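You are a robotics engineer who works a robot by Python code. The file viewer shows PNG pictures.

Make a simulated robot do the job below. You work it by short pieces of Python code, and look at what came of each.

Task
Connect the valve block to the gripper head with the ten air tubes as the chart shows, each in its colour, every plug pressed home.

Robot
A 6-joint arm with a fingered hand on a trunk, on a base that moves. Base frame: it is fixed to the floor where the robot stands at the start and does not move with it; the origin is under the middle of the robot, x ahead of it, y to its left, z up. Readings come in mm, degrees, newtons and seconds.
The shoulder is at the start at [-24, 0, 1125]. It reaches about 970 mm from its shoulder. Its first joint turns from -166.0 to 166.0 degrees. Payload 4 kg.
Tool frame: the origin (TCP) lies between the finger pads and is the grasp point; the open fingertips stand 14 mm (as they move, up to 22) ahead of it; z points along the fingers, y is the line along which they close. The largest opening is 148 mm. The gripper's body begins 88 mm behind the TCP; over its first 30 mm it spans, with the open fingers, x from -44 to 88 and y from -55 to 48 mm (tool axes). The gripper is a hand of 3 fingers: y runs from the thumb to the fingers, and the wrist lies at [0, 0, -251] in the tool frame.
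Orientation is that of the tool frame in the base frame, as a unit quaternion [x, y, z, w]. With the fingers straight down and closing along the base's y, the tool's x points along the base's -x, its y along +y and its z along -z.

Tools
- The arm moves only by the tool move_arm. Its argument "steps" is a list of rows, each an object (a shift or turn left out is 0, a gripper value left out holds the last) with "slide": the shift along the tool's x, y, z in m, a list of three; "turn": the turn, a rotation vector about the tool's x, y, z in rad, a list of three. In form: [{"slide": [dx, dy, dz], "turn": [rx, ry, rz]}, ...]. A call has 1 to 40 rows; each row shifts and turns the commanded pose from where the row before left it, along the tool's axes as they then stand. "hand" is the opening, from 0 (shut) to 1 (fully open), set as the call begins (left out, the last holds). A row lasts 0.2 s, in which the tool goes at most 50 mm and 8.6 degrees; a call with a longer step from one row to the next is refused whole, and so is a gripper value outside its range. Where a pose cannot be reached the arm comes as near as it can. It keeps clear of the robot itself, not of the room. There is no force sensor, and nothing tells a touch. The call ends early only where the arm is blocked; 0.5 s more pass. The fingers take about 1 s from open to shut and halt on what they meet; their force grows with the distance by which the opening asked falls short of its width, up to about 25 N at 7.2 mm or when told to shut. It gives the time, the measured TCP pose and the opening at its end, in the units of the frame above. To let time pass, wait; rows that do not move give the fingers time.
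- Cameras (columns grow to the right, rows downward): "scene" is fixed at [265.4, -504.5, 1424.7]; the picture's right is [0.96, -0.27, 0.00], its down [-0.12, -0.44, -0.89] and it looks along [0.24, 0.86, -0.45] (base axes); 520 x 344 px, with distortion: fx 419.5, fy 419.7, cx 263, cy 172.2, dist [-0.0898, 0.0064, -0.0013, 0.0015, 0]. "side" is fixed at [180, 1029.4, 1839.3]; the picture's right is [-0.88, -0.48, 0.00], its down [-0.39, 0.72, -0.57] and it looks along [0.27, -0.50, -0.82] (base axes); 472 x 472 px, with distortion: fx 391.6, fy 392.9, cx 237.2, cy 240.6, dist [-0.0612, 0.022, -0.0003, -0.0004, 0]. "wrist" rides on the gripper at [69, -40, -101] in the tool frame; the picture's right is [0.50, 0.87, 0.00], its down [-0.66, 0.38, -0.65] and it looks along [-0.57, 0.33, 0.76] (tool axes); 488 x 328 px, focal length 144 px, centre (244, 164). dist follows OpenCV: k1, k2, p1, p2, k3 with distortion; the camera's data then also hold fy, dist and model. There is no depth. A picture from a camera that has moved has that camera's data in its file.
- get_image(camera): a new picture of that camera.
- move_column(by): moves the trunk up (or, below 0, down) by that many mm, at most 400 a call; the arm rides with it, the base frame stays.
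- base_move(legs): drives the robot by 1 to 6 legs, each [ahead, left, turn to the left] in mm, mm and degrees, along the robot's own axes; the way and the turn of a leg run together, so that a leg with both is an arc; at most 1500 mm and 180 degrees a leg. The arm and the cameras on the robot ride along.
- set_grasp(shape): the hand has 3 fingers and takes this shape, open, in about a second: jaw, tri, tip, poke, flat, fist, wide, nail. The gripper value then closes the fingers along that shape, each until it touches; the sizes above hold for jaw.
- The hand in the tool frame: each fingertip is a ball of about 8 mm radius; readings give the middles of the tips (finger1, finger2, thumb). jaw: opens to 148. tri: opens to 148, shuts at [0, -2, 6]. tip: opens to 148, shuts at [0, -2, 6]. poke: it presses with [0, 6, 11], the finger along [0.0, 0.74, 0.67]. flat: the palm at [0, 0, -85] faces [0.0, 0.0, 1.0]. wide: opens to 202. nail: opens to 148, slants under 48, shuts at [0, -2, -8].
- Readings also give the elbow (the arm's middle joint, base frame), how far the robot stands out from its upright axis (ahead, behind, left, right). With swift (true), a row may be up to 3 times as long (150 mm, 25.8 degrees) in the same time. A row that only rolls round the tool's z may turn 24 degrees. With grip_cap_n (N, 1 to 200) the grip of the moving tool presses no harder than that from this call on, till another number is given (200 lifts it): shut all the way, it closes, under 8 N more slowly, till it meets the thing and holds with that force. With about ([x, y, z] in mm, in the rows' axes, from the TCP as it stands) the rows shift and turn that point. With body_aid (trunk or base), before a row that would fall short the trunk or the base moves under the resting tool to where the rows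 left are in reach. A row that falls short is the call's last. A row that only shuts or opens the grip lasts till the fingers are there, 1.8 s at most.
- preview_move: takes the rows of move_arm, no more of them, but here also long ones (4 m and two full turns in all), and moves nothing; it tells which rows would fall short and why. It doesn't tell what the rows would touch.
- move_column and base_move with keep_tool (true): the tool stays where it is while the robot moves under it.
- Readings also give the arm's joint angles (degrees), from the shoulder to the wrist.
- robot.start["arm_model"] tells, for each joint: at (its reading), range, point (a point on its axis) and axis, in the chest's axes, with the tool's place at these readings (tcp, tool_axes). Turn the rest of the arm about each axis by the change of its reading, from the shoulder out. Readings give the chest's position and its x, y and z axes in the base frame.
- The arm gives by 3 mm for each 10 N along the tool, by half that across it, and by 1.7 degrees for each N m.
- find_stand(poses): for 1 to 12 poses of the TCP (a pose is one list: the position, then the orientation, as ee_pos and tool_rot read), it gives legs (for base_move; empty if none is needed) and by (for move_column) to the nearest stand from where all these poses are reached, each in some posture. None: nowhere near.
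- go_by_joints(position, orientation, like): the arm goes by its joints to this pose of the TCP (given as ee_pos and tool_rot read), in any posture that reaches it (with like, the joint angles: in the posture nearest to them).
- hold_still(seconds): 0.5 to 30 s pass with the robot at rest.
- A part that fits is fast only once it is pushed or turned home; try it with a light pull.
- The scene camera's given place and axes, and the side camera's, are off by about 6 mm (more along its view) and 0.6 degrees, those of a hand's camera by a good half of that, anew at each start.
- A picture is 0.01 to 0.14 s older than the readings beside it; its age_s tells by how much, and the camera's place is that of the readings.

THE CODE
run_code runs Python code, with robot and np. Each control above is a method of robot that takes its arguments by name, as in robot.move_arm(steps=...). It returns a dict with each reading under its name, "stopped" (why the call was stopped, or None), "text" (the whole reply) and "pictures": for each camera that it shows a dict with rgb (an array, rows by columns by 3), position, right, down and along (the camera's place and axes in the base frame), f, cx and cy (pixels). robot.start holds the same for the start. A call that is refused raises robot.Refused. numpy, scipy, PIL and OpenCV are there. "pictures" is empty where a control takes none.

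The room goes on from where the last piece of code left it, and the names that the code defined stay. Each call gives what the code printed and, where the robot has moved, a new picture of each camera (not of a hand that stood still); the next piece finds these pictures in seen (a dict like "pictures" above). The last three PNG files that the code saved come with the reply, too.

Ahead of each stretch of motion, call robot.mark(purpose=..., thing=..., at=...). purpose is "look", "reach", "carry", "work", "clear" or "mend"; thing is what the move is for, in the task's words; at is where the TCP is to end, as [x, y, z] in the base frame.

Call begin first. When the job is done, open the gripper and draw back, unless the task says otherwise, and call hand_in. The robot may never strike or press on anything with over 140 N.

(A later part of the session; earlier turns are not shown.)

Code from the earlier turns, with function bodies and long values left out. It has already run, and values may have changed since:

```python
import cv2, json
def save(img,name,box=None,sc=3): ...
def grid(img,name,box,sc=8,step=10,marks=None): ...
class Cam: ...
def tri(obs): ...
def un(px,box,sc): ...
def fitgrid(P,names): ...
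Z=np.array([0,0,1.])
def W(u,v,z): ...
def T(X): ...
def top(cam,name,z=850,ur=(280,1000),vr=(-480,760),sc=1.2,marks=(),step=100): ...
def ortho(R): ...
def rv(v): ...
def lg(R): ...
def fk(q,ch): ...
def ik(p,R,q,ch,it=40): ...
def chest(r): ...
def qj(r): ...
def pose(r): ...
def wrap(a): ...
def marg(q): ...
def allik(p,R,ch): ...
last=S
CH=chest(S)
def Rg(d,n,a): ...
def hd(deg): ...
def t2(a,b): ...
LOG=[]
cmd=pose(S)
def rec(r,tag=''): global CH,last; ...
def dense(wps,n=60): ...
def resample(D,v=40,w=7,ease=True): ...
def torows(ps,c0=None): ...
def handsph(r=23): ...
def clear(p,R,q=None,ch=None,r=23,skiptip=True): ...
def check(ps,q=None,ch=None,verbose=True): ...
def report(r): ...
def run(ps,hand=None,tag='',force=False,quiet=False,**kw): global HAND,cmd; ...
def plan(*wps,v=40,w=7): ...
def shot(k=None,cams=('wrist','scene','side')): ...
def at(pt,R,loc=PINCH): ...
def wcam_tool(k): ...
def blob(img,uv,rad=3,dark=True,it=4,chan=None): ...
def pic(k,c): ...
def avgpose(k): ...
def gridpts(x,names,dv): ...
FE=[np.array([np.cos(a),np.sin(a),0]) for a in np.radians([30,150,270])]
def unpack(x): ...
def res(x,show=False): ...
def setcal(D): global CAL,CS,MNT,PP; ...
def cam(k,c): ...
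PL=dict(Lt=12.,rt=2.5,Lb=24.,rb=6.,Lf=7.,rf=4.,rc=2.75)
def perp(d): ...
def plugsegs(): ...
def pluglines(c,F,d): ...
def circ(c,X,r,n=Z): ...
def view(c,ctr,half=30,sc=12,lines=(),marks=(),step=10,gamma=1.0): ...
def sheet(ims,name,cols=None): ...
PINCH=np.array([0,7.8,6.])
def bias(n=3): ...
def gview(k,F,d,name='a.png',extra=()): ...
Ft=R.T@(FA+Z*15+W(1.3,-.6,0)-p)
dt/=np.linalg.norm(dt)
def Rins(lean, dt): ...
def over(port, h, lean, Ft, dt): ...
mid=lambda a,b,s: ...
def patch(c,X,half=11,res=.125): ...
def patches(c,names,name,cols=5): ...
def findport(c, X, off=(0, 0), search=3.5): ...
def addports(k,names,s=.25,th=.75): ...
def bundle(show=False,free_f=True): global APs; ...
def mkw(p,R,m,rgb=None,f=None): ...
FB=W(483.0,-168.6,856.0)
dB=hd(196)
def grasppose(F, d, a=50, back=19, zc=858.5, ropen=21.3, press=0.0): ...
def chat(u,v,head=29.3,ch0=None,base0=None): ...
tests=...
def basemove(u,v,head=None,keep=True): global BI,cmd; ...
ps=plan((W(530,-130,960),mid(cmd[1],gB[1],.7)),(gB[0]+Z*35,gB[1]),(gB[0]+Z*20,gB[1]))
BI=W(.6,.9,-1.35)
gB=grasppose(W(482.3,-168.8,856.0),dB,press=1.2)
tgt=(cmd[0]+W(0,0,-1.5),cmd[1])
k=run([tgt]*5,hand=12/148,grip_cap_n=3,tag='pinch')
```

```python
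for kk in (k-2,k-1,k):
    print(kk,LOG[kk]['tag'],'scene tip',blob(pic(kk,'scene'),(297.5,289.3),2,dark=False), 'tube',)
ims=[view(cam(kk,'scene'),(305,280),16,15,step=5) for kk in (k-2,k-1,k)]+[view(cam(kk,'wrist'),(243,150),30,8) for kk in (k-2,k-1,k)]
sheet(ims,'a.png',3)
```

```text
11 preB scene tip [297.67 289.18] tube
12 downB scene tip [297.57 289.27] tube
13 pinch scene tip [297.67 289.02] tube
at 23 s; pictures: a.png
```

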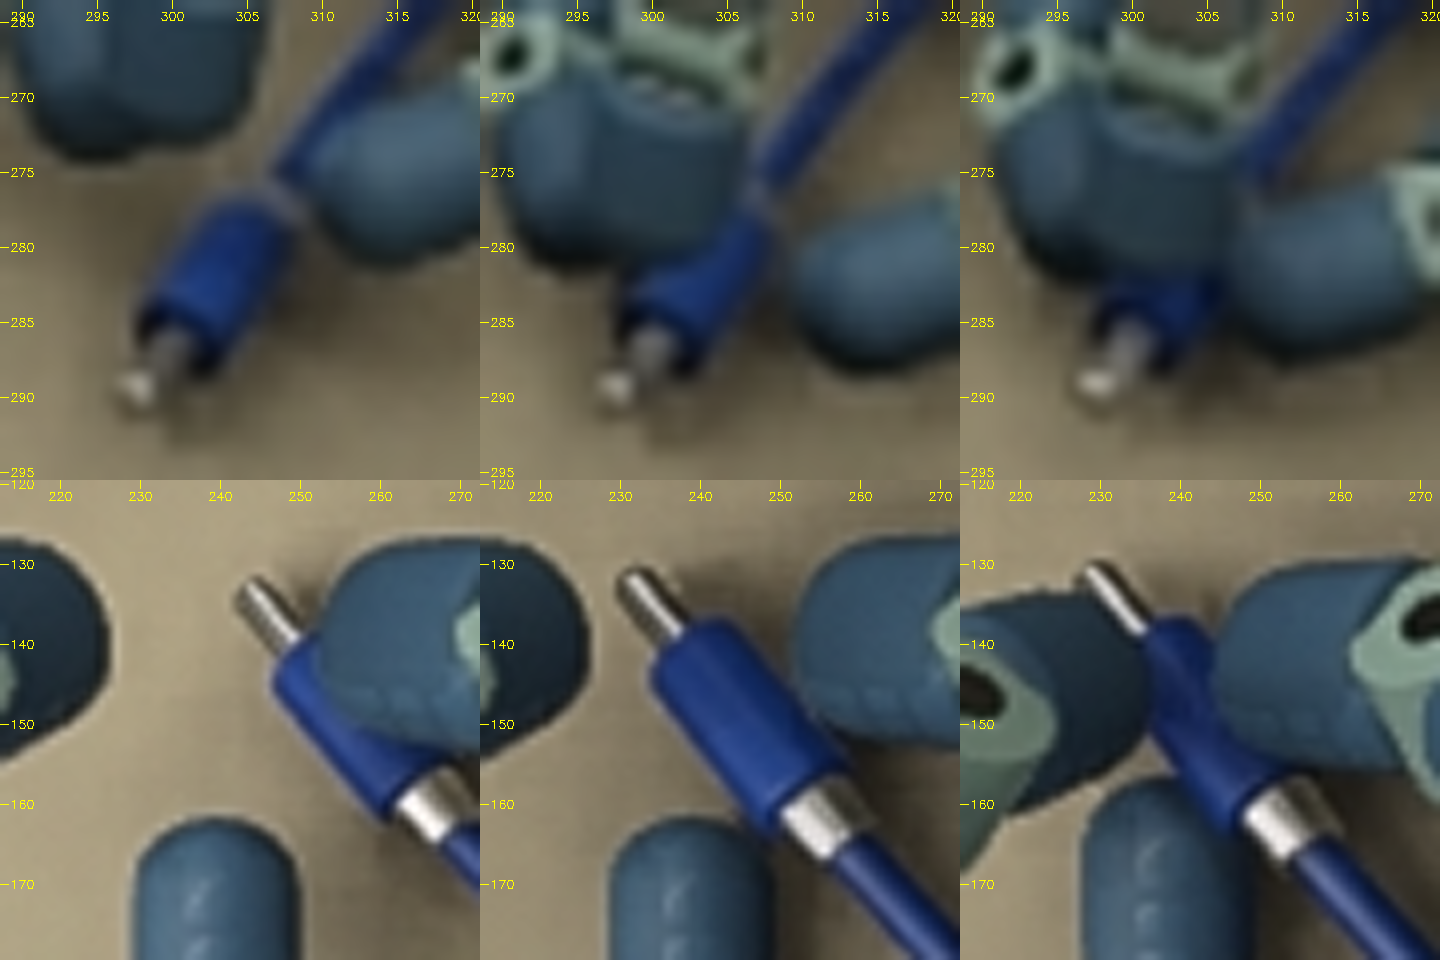

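```python
tgt=(cmd[0]+W(0,0,-1.0),cmd[1])
k=run([tgt]*3,hand=21/148,tag='reopen'); shot(); LOG[k]['touch']=True
print(T(avgpose(k)[0]-cmd[0]))
k=run([tgt]*5,hand=12/148,grip_cap_n=5,tag='pinch'); shot(); LOG[k]['touch']=True
gview(k,FB,dB,'b.png')
tgt=(cmd[0]+W(0,0,30),cmd[1])
robot.mark(purpose='carry',thing='blue tube, plug to valve port 4',at=[float(x) for x in tgt[0]])
k=run(plan(tgt,v=8),tag='lift'); shot()
gview(k,FB+30*Z,dB)
```

```text
rows 3 ik True margin 19 maxdq 0 min|j5| 96 clear 18 table:fing q [-22.  61.  64. -20.  96. -15.]
t=24.3 stop: None TCP(uvz) [ 501.   -163.04  869.1 ] err(uvz) [1.81 1.64 0.48] rot [ 0.22 -0.26 -0.07] w 21.5 [[15.8, 7.7, 4.8], [-14.8, 8.3, 5.6], [0.5, -18.3, 6.2]] q [-22.  61.  63. -19.  96. -15.]
[ 1.91  0.73 -0.39]
rows 5 ik True margin 19 maxdq 1 min|j5| 96 clear 18 table:fing q [-22.  61.  64. -19.  96. -15.]
t=30.3 stop: None TCP(uvz) [ 500.76 -163.48  867.1 ] err(uvz) [ 1.57  1.21 -1.52] rot [ 0.31 -0.37 -0.05] w 19.5 [[13.1, 6.1, 4.0], [-12.1, 5.9, 4.4], [-0.6, -13.3, 3.9]] q [-22.  61.  63. -19.  96. -15.]
tips  [ 498.09 -151.17  859.41  504.62 -175.51  859.23  489.88 -167.82  874.22] avg err [ 1.65  0.66 -2.02]
rows 6 ik True margin 17 maxdq 1 min|j5| 96 clear 21 table:fing q [-23.  58.  65. -19.  98. -16.]
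t=32.1 stop: None TCP(uvz) [ 501.11 -162.64  896.4 ] err(uvz) [ 1.92  2.04 -2.22] rot [ 0.26 -0.23  0.03] w 19.5 [[13.1, 6.1, 4.0], [-12.1, 5.9, 4.4], [-0.6, -13.3, 3.9]] q [-23.  58.  65. -19.  98. -16.]
tips  [ 498.12 -150.84  889.09  504.67 -175.18  888.92  489.94 -167.49  903.92] avg err [ 1.7   0.99 -2.33]
at 32 s; pictures: scene, wrist, side, b.png, a.png
```

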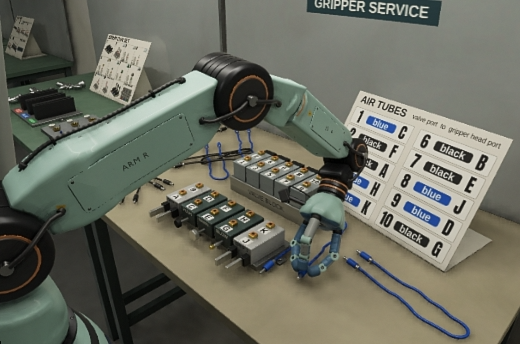

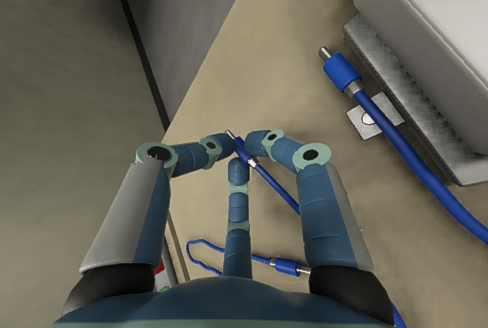

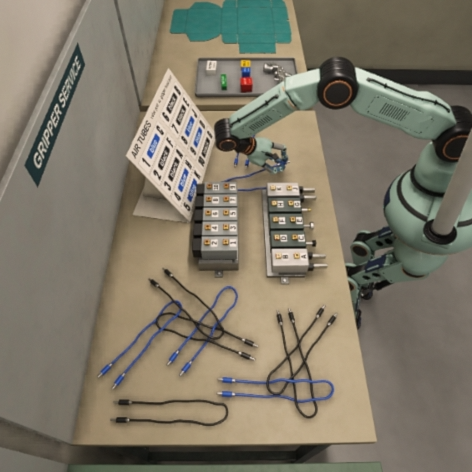

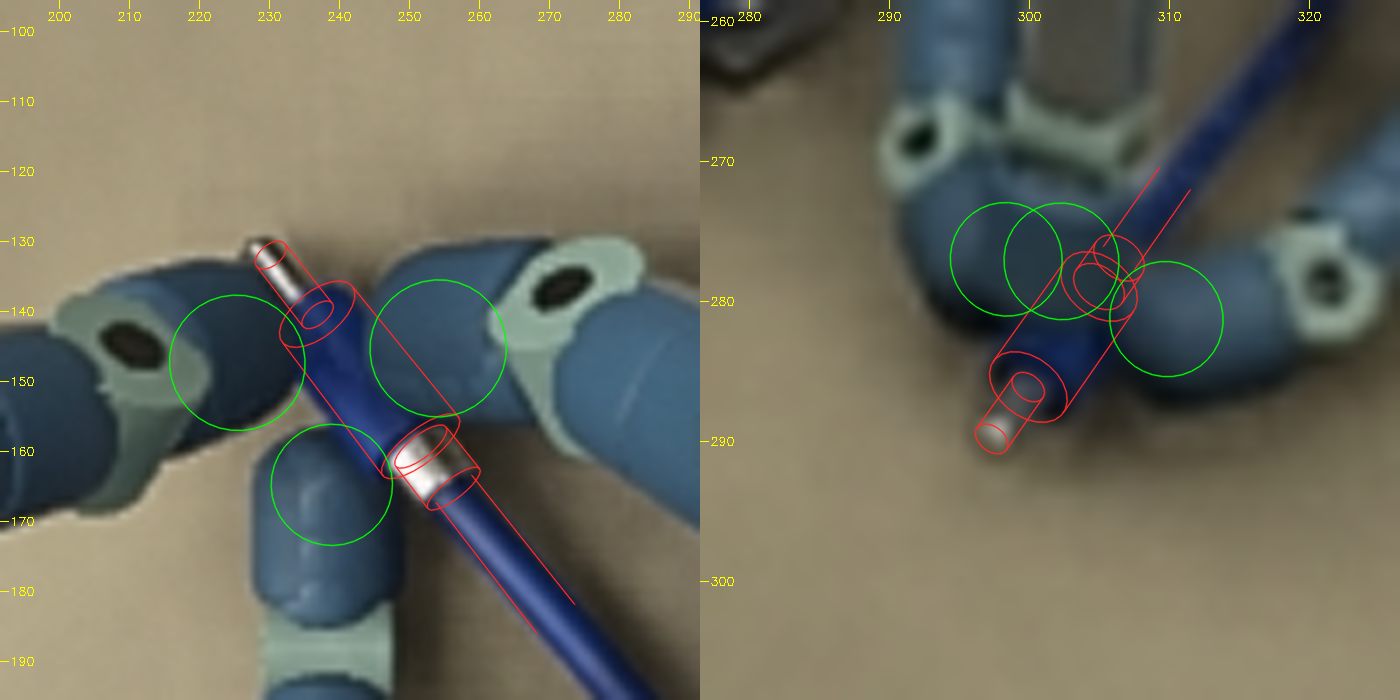

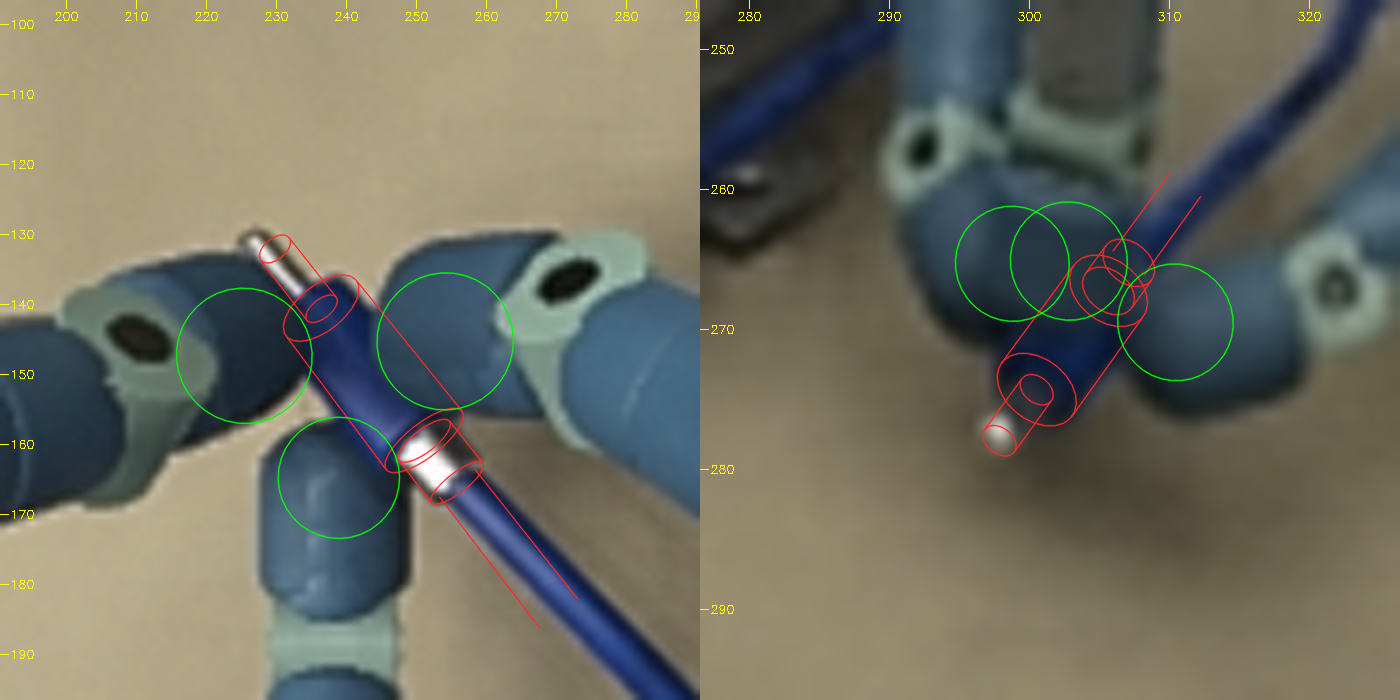

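```python
Ft=np.array([0,-1.6,20.]); dt=np.array([0,-.67,.74]); dt/=np.linalg.norm(dt)
Rv=Rins(180,dt)
ps=plan((cmd[0]+W(10,-5,70),mid(cmd[1],Rv,.15)),(W(560,-200,1150),mid(cmd[1],Rv,.75)),v=30,w=6)
robot.mark(purpose='mend',thing='blue tube',at=[float(x) for x in ps[-1][0]])
k=run(ps,tag='raise'); shot()
p,R=avgpose(k); gview(k,p+R@Ft,R@dt)
save(pic(k,'scene'),'b.png'); 
```

```text
rows 14 ik True margin 19 maxdq 6 min|j5| 50 clear 52 head:fing q [-10.   6.  98.   5.  50. -26.]
t=35.6 stop: None TCP(uvz) [ 561.03 -199.94 1148.5 ] err(uvz) [ 1.03  0.06 -1.5 ] rot [-0.35 -0.04  0.26] w 11.4 [[12.0, 6.1, 5.6], [-11.7, 7.1, 5.9], [-0.3, -14.4, 6.4]] q [-10.   7.  98.   5.  49. -26.]
tips  [ 567.84 -188.04 1144.47  570.5  -211.58 1145.68  549.65 -201.97 1137.59] avg err [ 1.06 -0.36 -1.66]
at 36 s; pictures: scene, wrist, side, a.png, b.png
```

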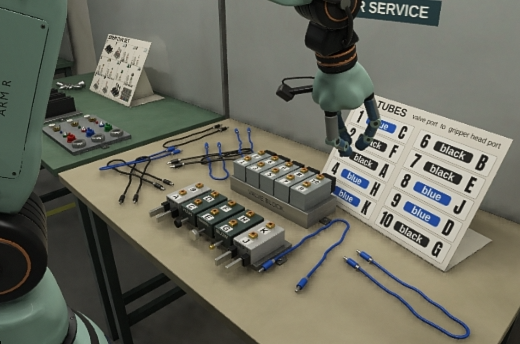

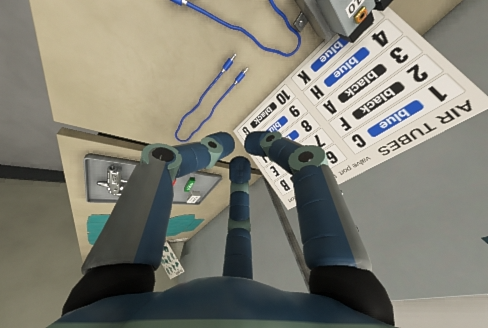

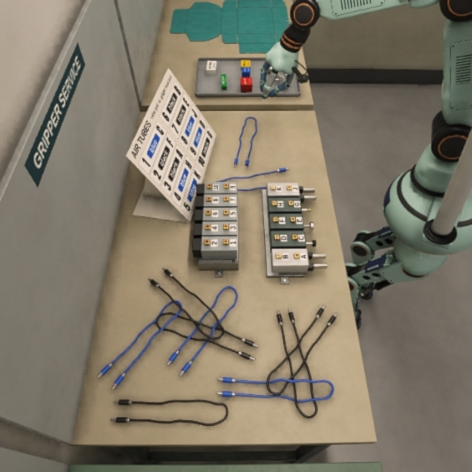

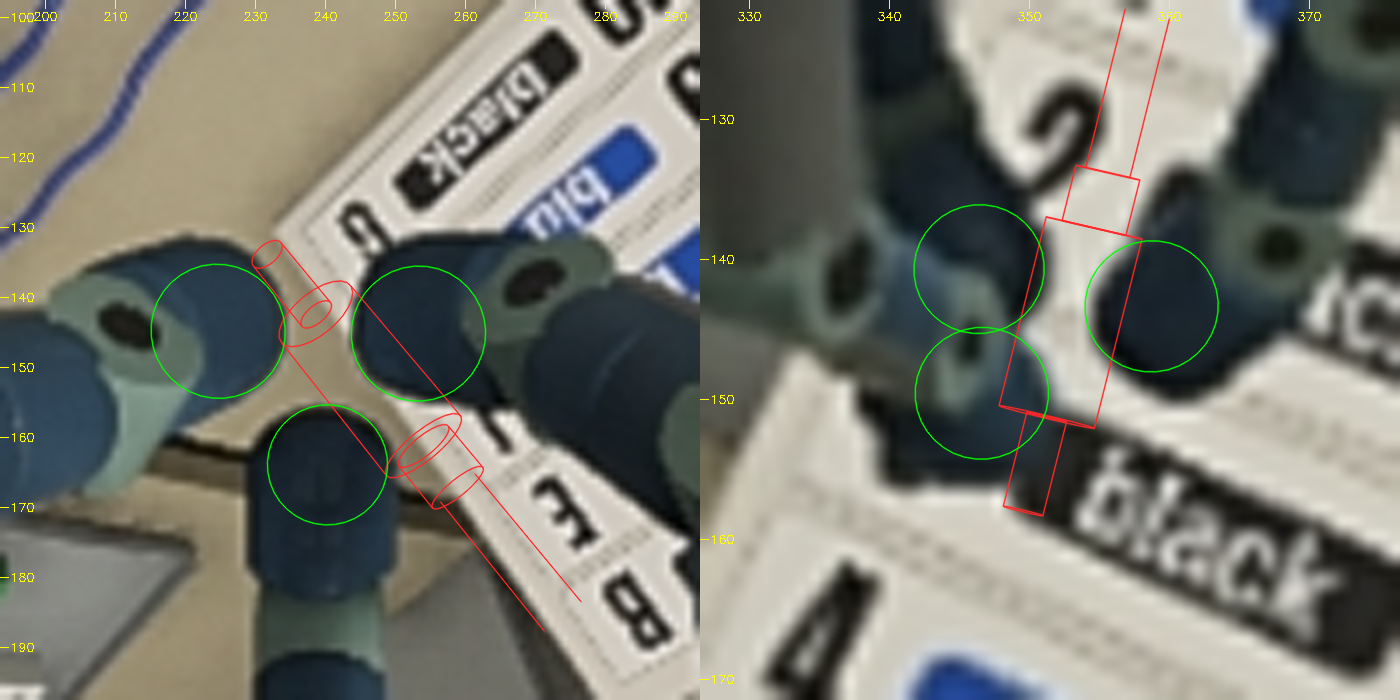

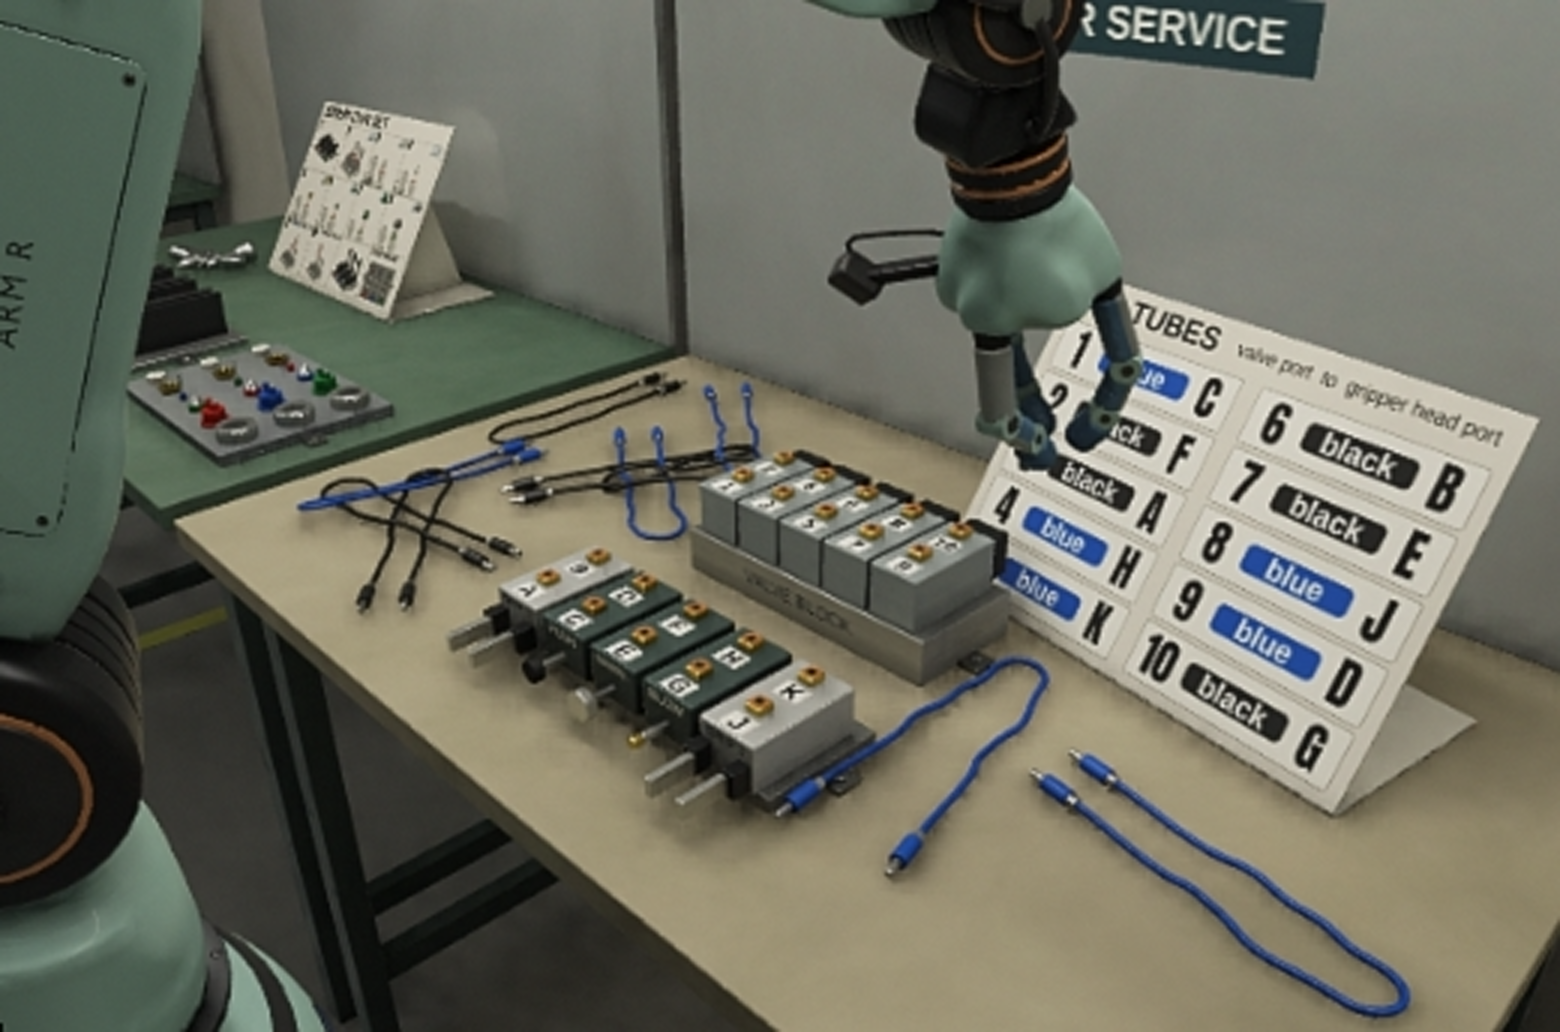

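```python
k=len(LOG)-1
a=top(cam(k,'scene'),None,856,(440,780),(-260,-40),3,step=20); b=top(cam(k,'side'),None,856,(440,780),(-260,-40),3,step=20); sheet([a,b],'a.png')
ims=[grid(pic(kk,'scene'),None,(250,200,370,305),6) for kk in (15,16)]+[grid(pic(kk,'wrist'),None,(220,100,460,310),3,20) for kk in (15,16)]
sheet(ims,'b.png',2); print([ (i,e['tag']) for i,e in enumerate(LOG)])
```

```text
[(0, 'start'), (1, 'way1'), (2, 'pre1'), (3, 'down1'), (4, 'down2'), (5, 'close'), (6, 'reopen'), (7, 'pinch'), (8, 'lift'), (9, 'carry'), (10, 'base'), (11, 'preB'), (12, 'downB'), (13, 'pinch'), (14, 'reopen'), (15, 'pinch'), (16, 'lift'), (17, 'raise')]
at 36 s; pictures: a.png, b.png
```

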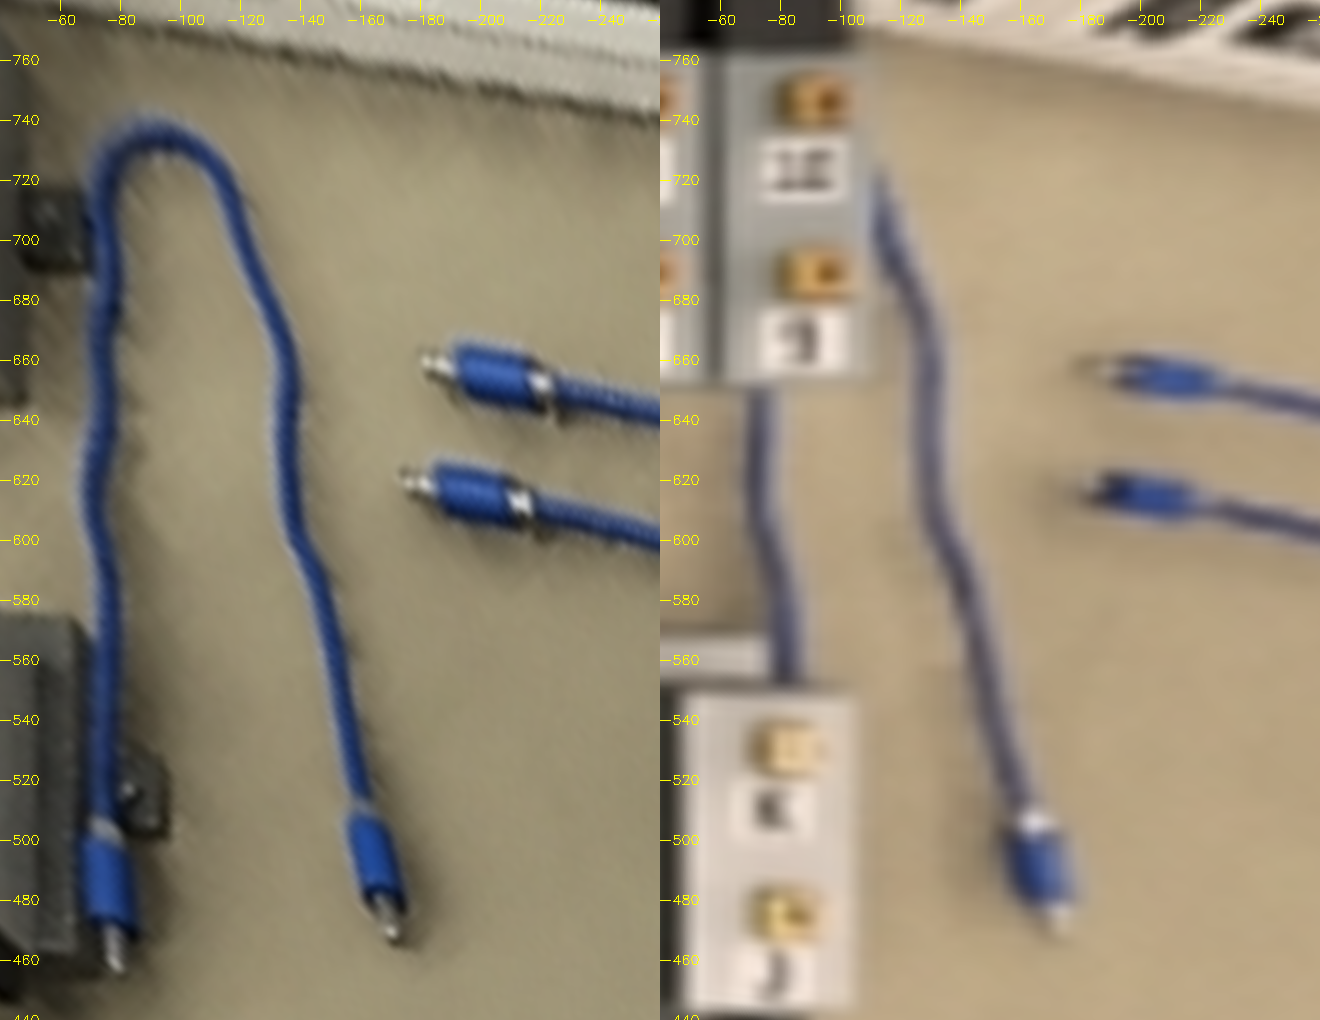

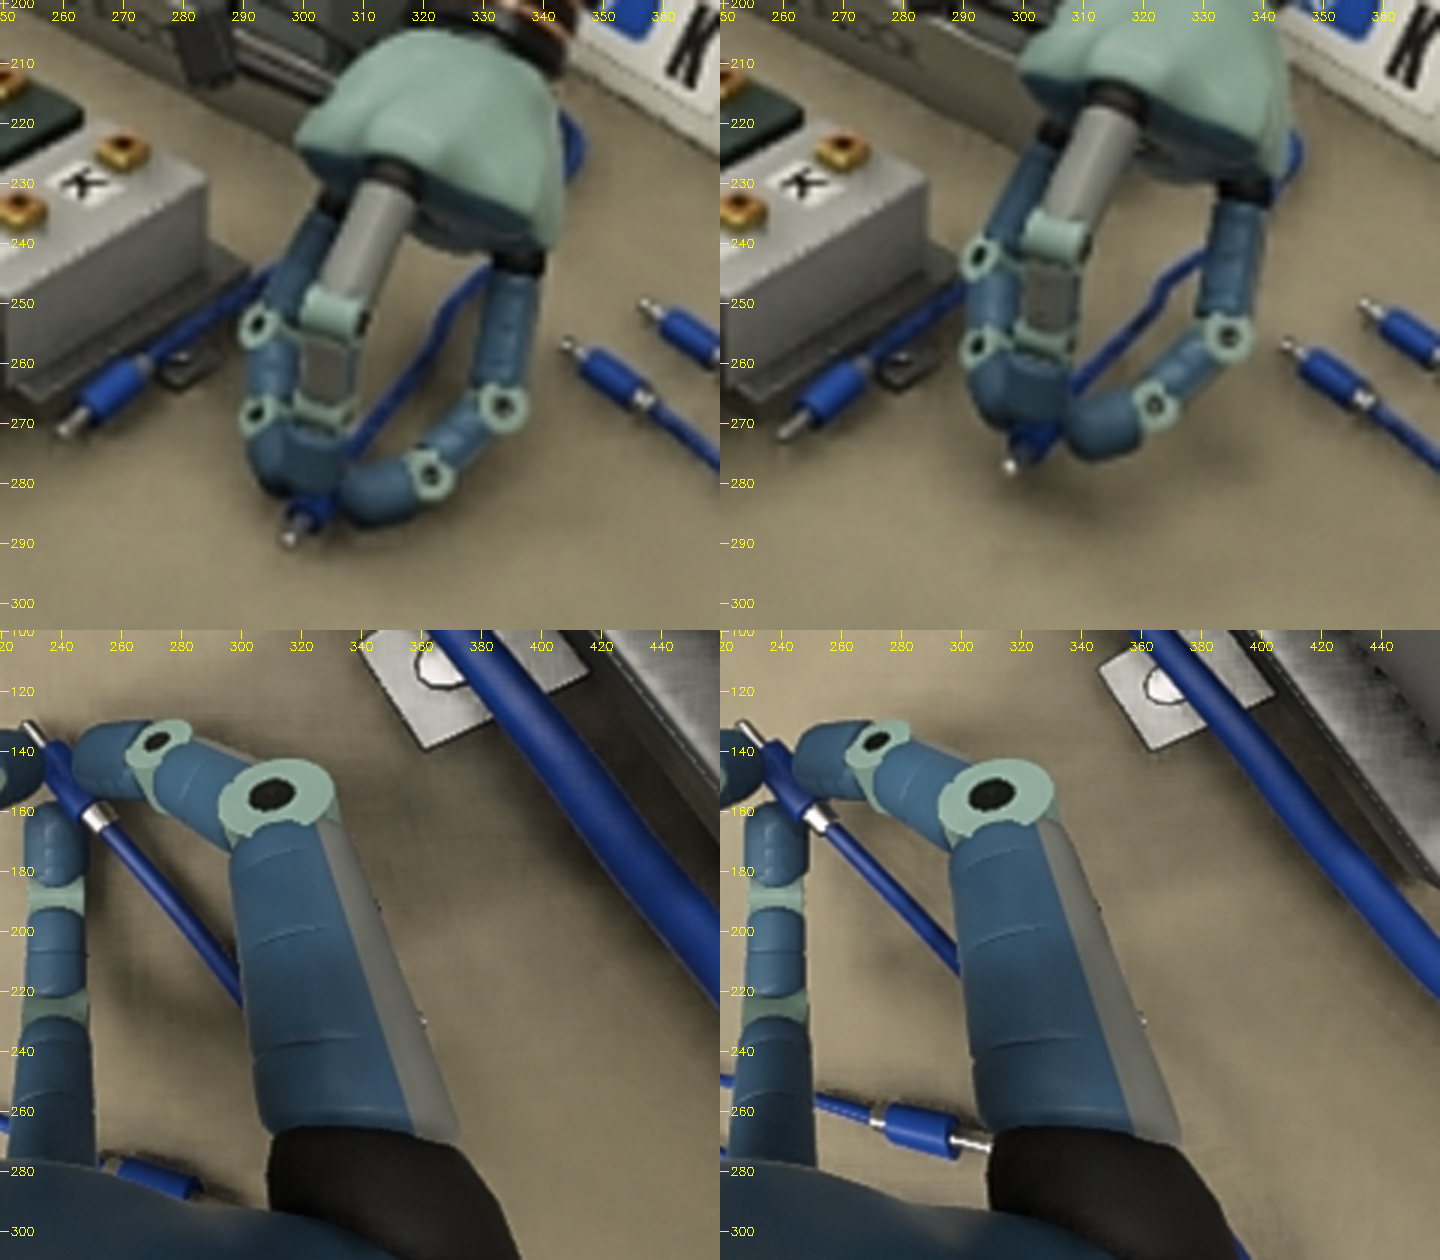

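```python
PL.update(Lt=12.5)
ZP=856.2; ZC=858.8
def fingercaps(k,pr=None):
    p,R=pr or avgpose(k); out=[]
    for f,t in enumerate(np.array(LOG[k]['r']['fingertips'])):
        e=FE[f]; r=t@e
        if f<2: j2=e*(38.7+(r-23)*.70)+Z*(-8.9-(r-23)*.1+(t[2]-6)*.5); j1=e*(51.3+(r-23)*.3)+Z*(-40.6-(r-23)*.1)
        else: j2=e*(34.7+(r-22.3)*.78)+Z*(-14.6+(t[2]-6)*.5); j1=e*(48+(r-22.3)*.4)+Z*(-44.)
        b=e*37+Z*-92; t2_=t+(j2-t)/np.linalg.norm(j2-t)*2
        for a_,b_,rad in ((t2_,j2,10.3),(j2,j1,10.5),(j1,b,12)): out.append((p+R@a_,p+R@b_,rad))
    out.append((p+R@np.array([0,0,-125.]),p+R@np.array([0,0,-200.]),48))
    return out
def occl(c,X,caps):
    o=np.zeros(len(X),bool); D_=X-c.p; L=np.linalg.norm(D_,axis=1); D_=D_/L[:,None]
    for a,b,rad in caps:
        for s in np.linspace(0,1,max(2,int(np.linalg.norm(b-a)/3))):
            q=a+(b-a)*s-c.p; t=D_@q; o|=(q@q-t*t<rad*rad)&(t<L+2)&(t>0)
    return o
def silpts(c,F,d,tip=True,tube=False):
    # silhouette samples: 3D point, outward image normal, weight
    L=PL; n=np.cross(d,F-c.p); n/=np.linalg.norm(n); m=np.cross(n,d); m*=np.sign(m@(c.p-F))
    X=[];N=[];w=[]
    segs=[(-L['Lb']+1.5,-1.5,L['rb'],12,1.),(-L['Lb']-L['Lf']+1.5,-L['Lb']-2,L['rf'],3,.4)]
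    if tip: segs.append((3.5,L['Lt']-2.5,L['rt'],5,.6))
    for s0,s1,r,cnt,wt in segs:
        for sg in (1,-1):
            for s in np.linspace(s0,s1,cnt): X.append(F+d*s+sg*r*n); N.append(sg*n); w.append(wt)
    front=(c.p-F)@d>0
    for s,r,ri,sg in ((0,L['rb'],L['rt'],1),(-L['Lb'],L['rb'],L['rf'],-1)):
        seen=((c.p-F-d*s)@d*sg)>0
        for a in (-.85,-.68,.68,.85) if seen or sg<0 else (-.8,-.55,-.25,0,.25,.55,.8):
            X.append(F+d*s+r*(a*n+(-1 if seen else 1)*np.sqrt(1-a*a)*m)); N.append(sg*d); w.append(.7)
    if tip: X.append(F+d*(L['Lt']+.3)); N.append(d); w.append(.7)
    X=np.array(X); uv=c.proj(X); nn=c.proj(X+np.array(N)*.5)-uv; 
    ax=c.proj(F+d)-c.proj(F); ax/=np.linalg.norm(ax); pe=np.array([-ax[1],ax[0]])
    isax=np.abs(np.array(N)@d)>.5
    nn=np.where(isax[:,None],np.sign(nn@ax)[:,None]*ax,np.sign(nn@pe)[:,None]*pe)
    return X,uv,nn,np.array(w)
def profile(img,uv,nn,ts):
    P=uv[:,None]+nn[:,None]*ts[None,:,None]
    return cv2.remap(img,P[...,0].astype(np.float32),P[...,1].astype(np.float32),cv2.INTER_CUBIC)
def gimg(c): return np.sqrt(c.rgb.astype(np.float32)/255)*255
def edgescore(views,F,d,tip=True):
    s=0
    for c,img,vis,wv in views:
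        X,uv,nn,w=silpts(c,F,d,tip)
        if len(vis)!=len(w): continue
        pr=profile(img,uv,nn,np.array([-.8,.8])); g=np.linalg.norm(pr[:,1]-pr[:,0],axis=1)
        s+=wv*(np.sqrt(g+4)*w*vis).sum()
    return s
from scipy.optimize import minimize
def mkviews(k,cams,F,d,tip=True,wts=None):
    vs=[]; caps=fingercaps(k)
    for i,c in enumerate(cams):
        cc=cam(k,c) if isinstance(c,str) else c; X,uv,nn,w=silpts(cc,F,d,tip)
        vis=~occl(cc,X,caps)&(uv[:,0]>2)&(uv[:,1]>2)&(uv[:,0]<cc.rgb.shape[1]-3)&(uv[:,1]<cc.rgb.shape[0]-3)
        vs.append((cc,gimg(cc),vis,wts[i] if wts else 1.))
    return vs
def fittable(k,F,hdg,cams=('wrist',),span=3.,dh=6.,z=None):
    z=z or ZP; t=T(F); best=None; x0=np.array([t[0],t[1],hdg]); d0=hd(hdg); n0=hd(hdg+90)
    vs=mkviews(k,cams,W(t[0],t[1],z),d0)
    def pos(x): return W(t[0],t[1],z)-12*d0+x[0]*d0+x[1]*n0+12*hd(hdg+x[2]*3),hd(hdg+x[2]*3)
    f=lambda x:-edgescore(vs,*pos(x))
    G=[(a,b,c_) for a in np.linspace(-span,span,5) for b in np.linspace(-span,span,int(2*span)+1) for c_ in np.linspace(-dh/3,dh/3,3)]
    sc=[f(g) for g in G]
    for i in np.argsort(sc)[:3]:
        r=minimize(f,G[i],method='Nelder-Mead',options=dict(xatol=.03,fatol=.02,initial_simplex=np.array(G[i])+np.vstack([np.zeros(3),np.eye(3)*.8])))
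        if best is None or r.fun<best.fun: best=r
    F2,d2=pos(best.x); h2=hdg+best.x[2]*3
    print('plug',T(F2),'hdg %.1f'%h2,'shift',best.x,'vis',[int(v[2].sum()) for v in vs]); return F2,h2
FB,hB=fittable(17,W(478,-167.3,ZP),194.5,('scene',),2)
def grasppose(F,hdg,a=50,back=18.,w=20.,dz=0.):
    d=hd(hdg); R=Rg(d,Z,a); X=F-back*d; X[2]=ZC+((w+16)/4-PINCH[1])*np.sin(np.radians(a))+dz
    return at(X-BI,R)
BI=W(1.5,.9,-1.6)
gB=grasppose(FB,hB)
ps=plan((gB[0]+W(10,-5,80),mid(cmd[1],gB[1],.95)),(gB[0]+Z*14,gB[1]))
robot.mark(purpose='mend',thing='blue tube, plug',at=[float(x) for x in gB[0]])
k=run(ps,hand=21/148,tag='preB'); shot()
FB,hB=fittable(k,FB,hB); gview(k,FB,hd(hB))
```

```text
plug [ 479.29 -168.25  856.2 ] hdg 192.3 shift [-1.01  1.7  -0.74] vis [49]
rows 14 ik True margin 15 maxdq 7 min|j5| 53 clear 35 table:fing q [-21.  59.  65. -17.  98. -14.]
t=38.8 stop: None TCP(uvz) [ 494.87 -164.99  882.3 ] err(uvz) [ 0.27  0.5  -3.31] rot [-0.09  0.04 -0.04] w 20.8 [[16.2, 8.4, 6.4], [-16.2, 8.6, 6.4], [0.5, -18.9, 5.7]] q [-21.  59.  64. -18.  98. -14.]
plug [ 478.45 -169.29  856.2 ] hdg 195.9 shift [1.07 0.08 1.21] vis [36]
tips  [ 492.44 -149.81  871.7   499.45 -181.44  871.57  479.15 -168.75  893.08] avg err [ 0.8  -0.25 -3.35]
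at 39 s; pictures: scene, wrist, side, a.png
```

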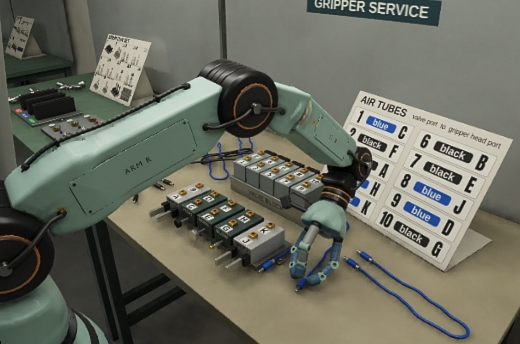

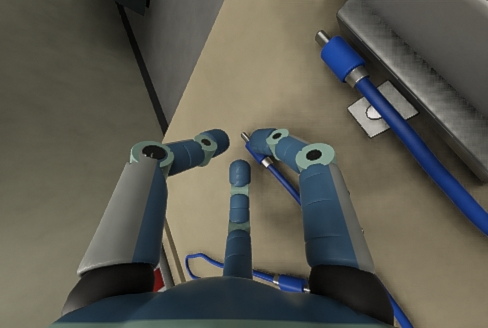

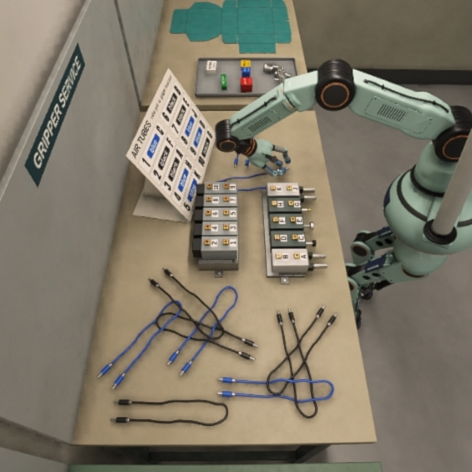

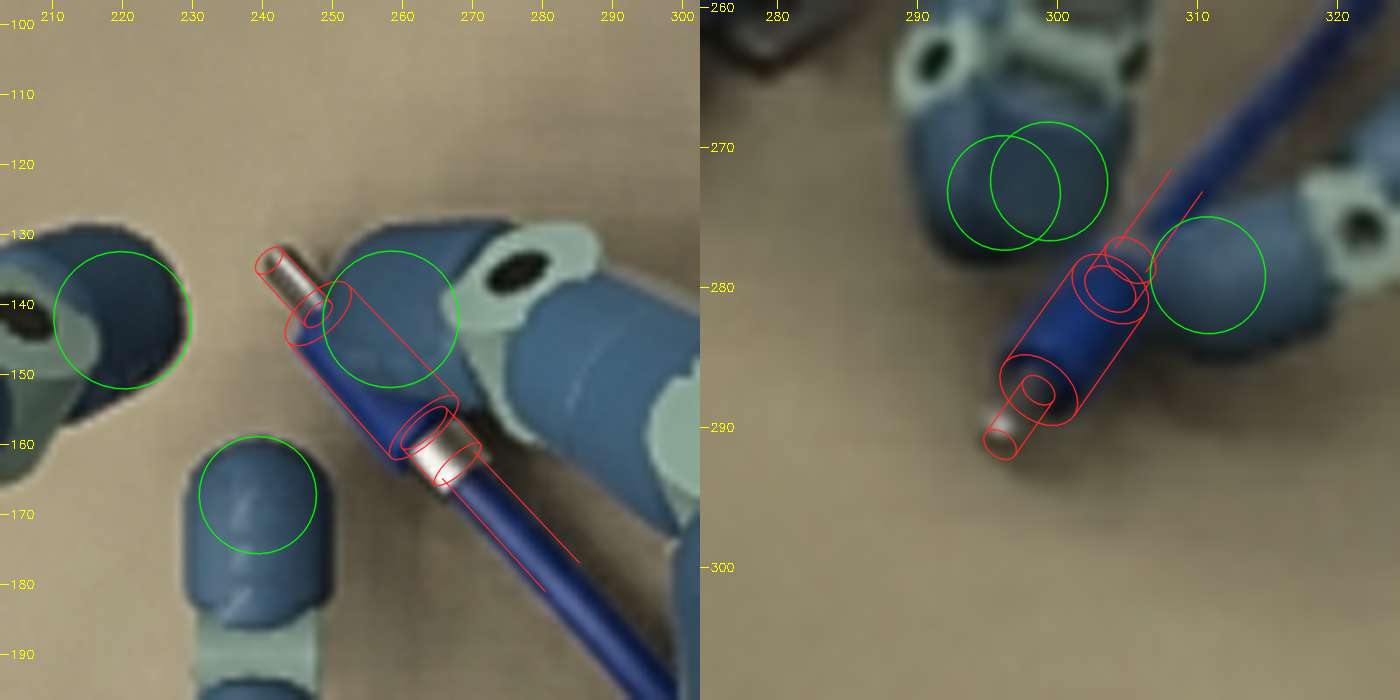

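```python
FB=W(479.4,-168.5,ZP); hB=195; BI=avgpose(k)[0]-cmd[0]
gB=grasppose(FB,hB,w=21,dz=.2)
k=run(plan(gB,v=6),tag='downB'); shot(); LOG[k]['touch']=True
gview(k,FB,hd(hB),'b.png')
k=run([cmd]*5,hand=12/148,grip_cap_n=5,tag='pinch'); shot(); LOG[k]['touch']=True
gview(k,FB,hd(hB))
```

```text
rows 2 ik True margin 18 maxdq 1 min|j5| 96 clear 23 table:fing q [-22.  60.  65. -19.  96. -15.]
t=39.6 stop: None TCP(uvz) [ 498.49 -162.2   872.3 ] err(uvz) [ 3.28  1.59 -1.45] rot [-0.   -0.11  0.16] w 20.8 [[16.2, 8.4, 6.4], [-16.2, 8.6, 6.4], [0.5, -18.9, 5.7]] q [-22.  60.  64. -19.  96. -15.]
tips  [ 494.15 -147.51  861.04  502.79 -178.74  860.89  481.84 -167.13  882.39] avg err [ 2.71  0.52 -2.16]
rows 5 ik True margin 19 maxdq 1 min|j5| 96 clear 23 table:fing q [-22.  60.  65. -19.  96. -15.]
t=41.1 stop: None TCP(uvz) [ 498.39 -162.38  872.4 ] err(uvz) [ 3.19  1.42 -1.35] rot [-0.   -0.11  0.16] w 14.6 [[11.0, 4.6, 4.7], [-10.4, 3.8, 3.7], [0.0, -11.5, 3.0]] q [-22.  60.  64. -19.  96. -15.]
tips  [ 494.24 -153.22  865.09  500.08 -173.81  866.36  488.38 -166.2   878.51] avg err [ 2.53  0.13 -2.11]
at 41 s; pictures: scene, wrist, side, b.png, a.png
```

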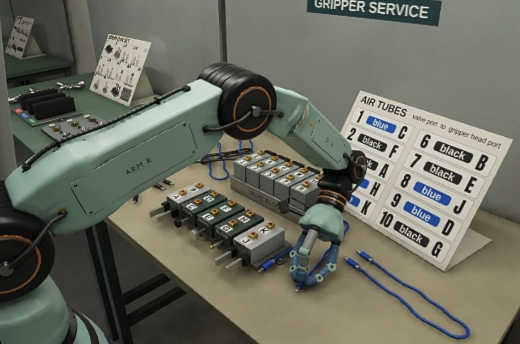

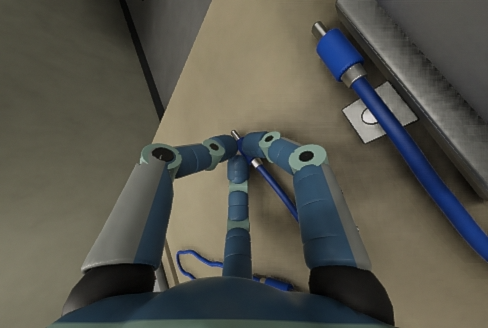

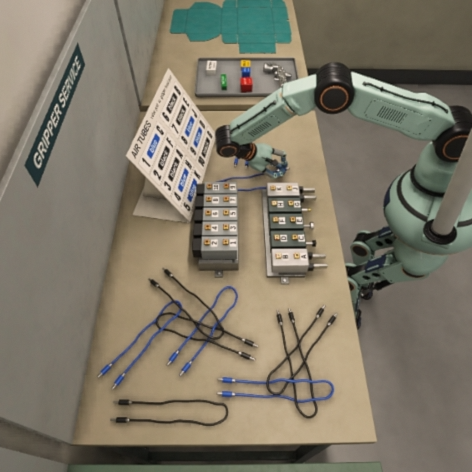

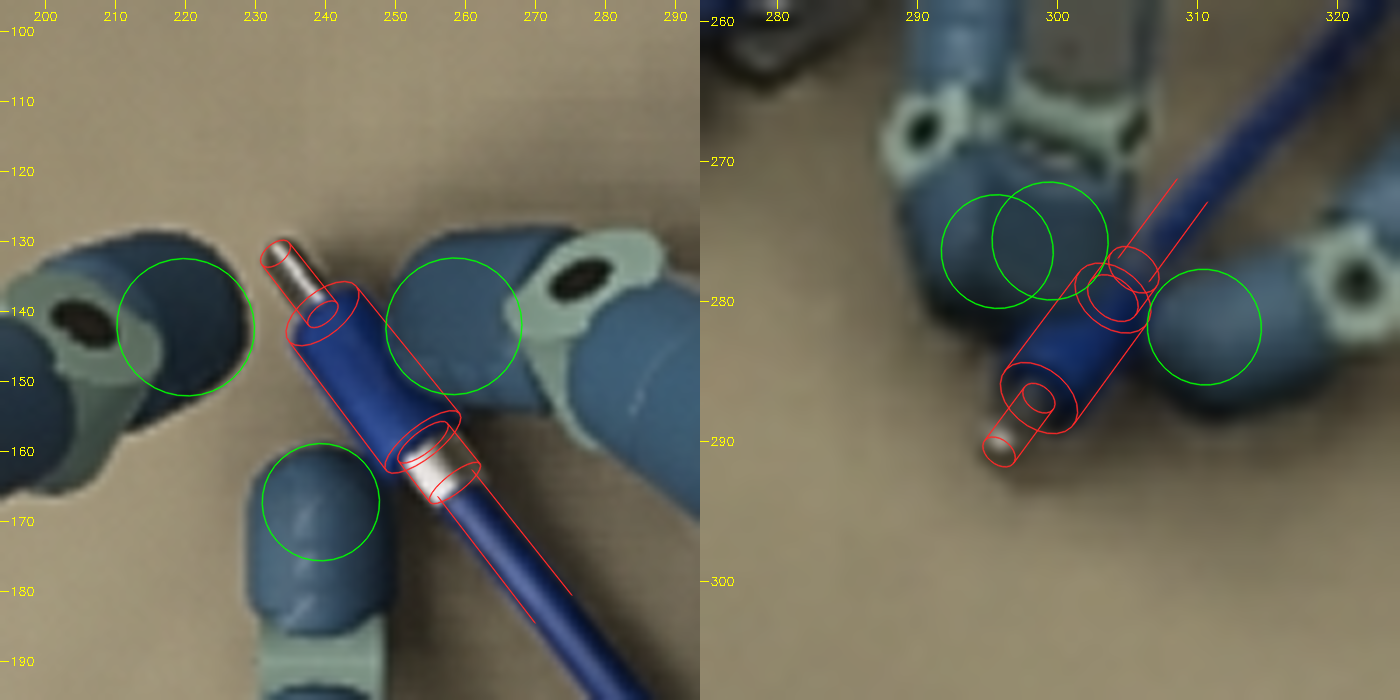

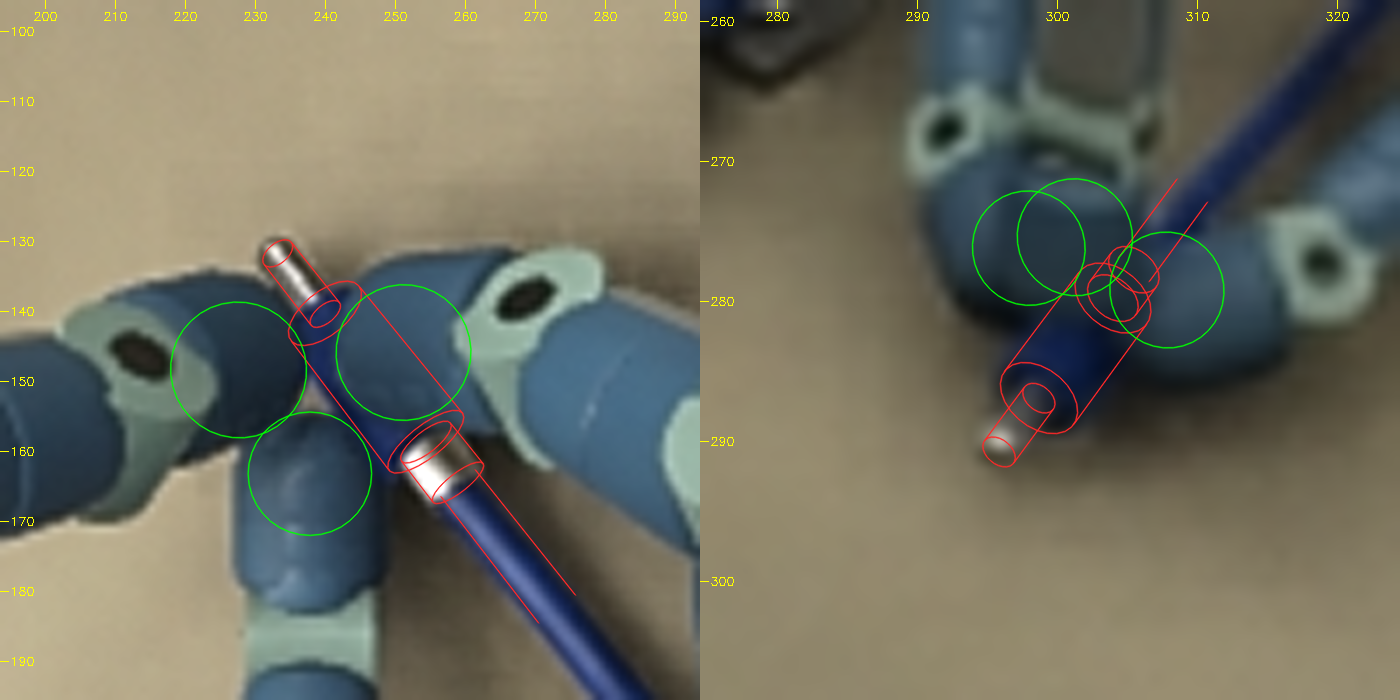

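```python
ET=FE[0].copy()            # radial direction of the finger that lies on top of the plug
def toolaxes(a):
    a=np.radians(a); d=np.cos(a)*ET+np.sin(a)*Z; n=np.sin(a)*ET-np.cos(a)*Z; return d,n
def Rg(d,n,a):
    d=np.array(d,float);d/=np.linalg.norm(d); n=np.array(n,float); n=n-d*(n@d); n/=np.linalg.norm(n); dt_,nt_=toolaxes(a)
    return np.stack([d,n,np.cross(d,n)],1)@np.stack([dt_,nt_,np.cross(dt_,nt_)],1).T
PINCH=-7.9*ET+6*Z
def grasppose(F,hdg,a=50,back=18.,w=20.,dz=0.):
    d=hd(hdg); R=Rg(d,Z,a); X=F-back*d; X[2]=ZC+((w+16)/4-7.9)*np.sin(np.radians(a))+dz
    return at(X-BI,R,PINCH)
BI=W(2,.3,-2.2)
gB=grasppose(FB,hB,w=24)
ps=plan((cmd[0]+Z*22,mid(cmd[1],gB[1],.04)),(cmd[0]+Z*34,mid(cmd[1],gB[1],.5)),(gB[0]+Z*24,mid(cmd[1],gB[1],.96)),(gB[0]+Z*10,gB[1]),w=8)
k=run(ps,hand=24/148,tag='preB'); shot()
FB,hB=fittable(k,FB,hB,span=2); gview(k,FB,hd(hB))
```

```text
rows 17 ik True margin 17 maxdq 8 min|j5| 97 clear 32 table:fing q [ -22.   59.   66.  -19.   97. -135.]
t=45.2 stop: None TCP(uvz) [ 496.12 -163.17  880.4 ] err(uvz) [ 1.8   1.1  -2.12] rot [ 0.02 -0.14  0.38] w 25.4 [[16.5, 10.6, 6.3], [-17.7, 9.3, 5.3], [-0.6, -20.1, 5.8]] q [ -22.   59.   65.  -19.   96. -135.]
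plug [ 479.93 -164.74  856.2 ] hdg 189.6 shift [-1.44 -2.36 -1.81] vis [37]
tips  [ 478.72 -167.55  890.97  494.04 -146.81  868.43  502.61 -179.73  868.25] avg err [ 1.46  0.42 -2.47]
at 45 s; pictures: scene, wrist, side, a.png
```

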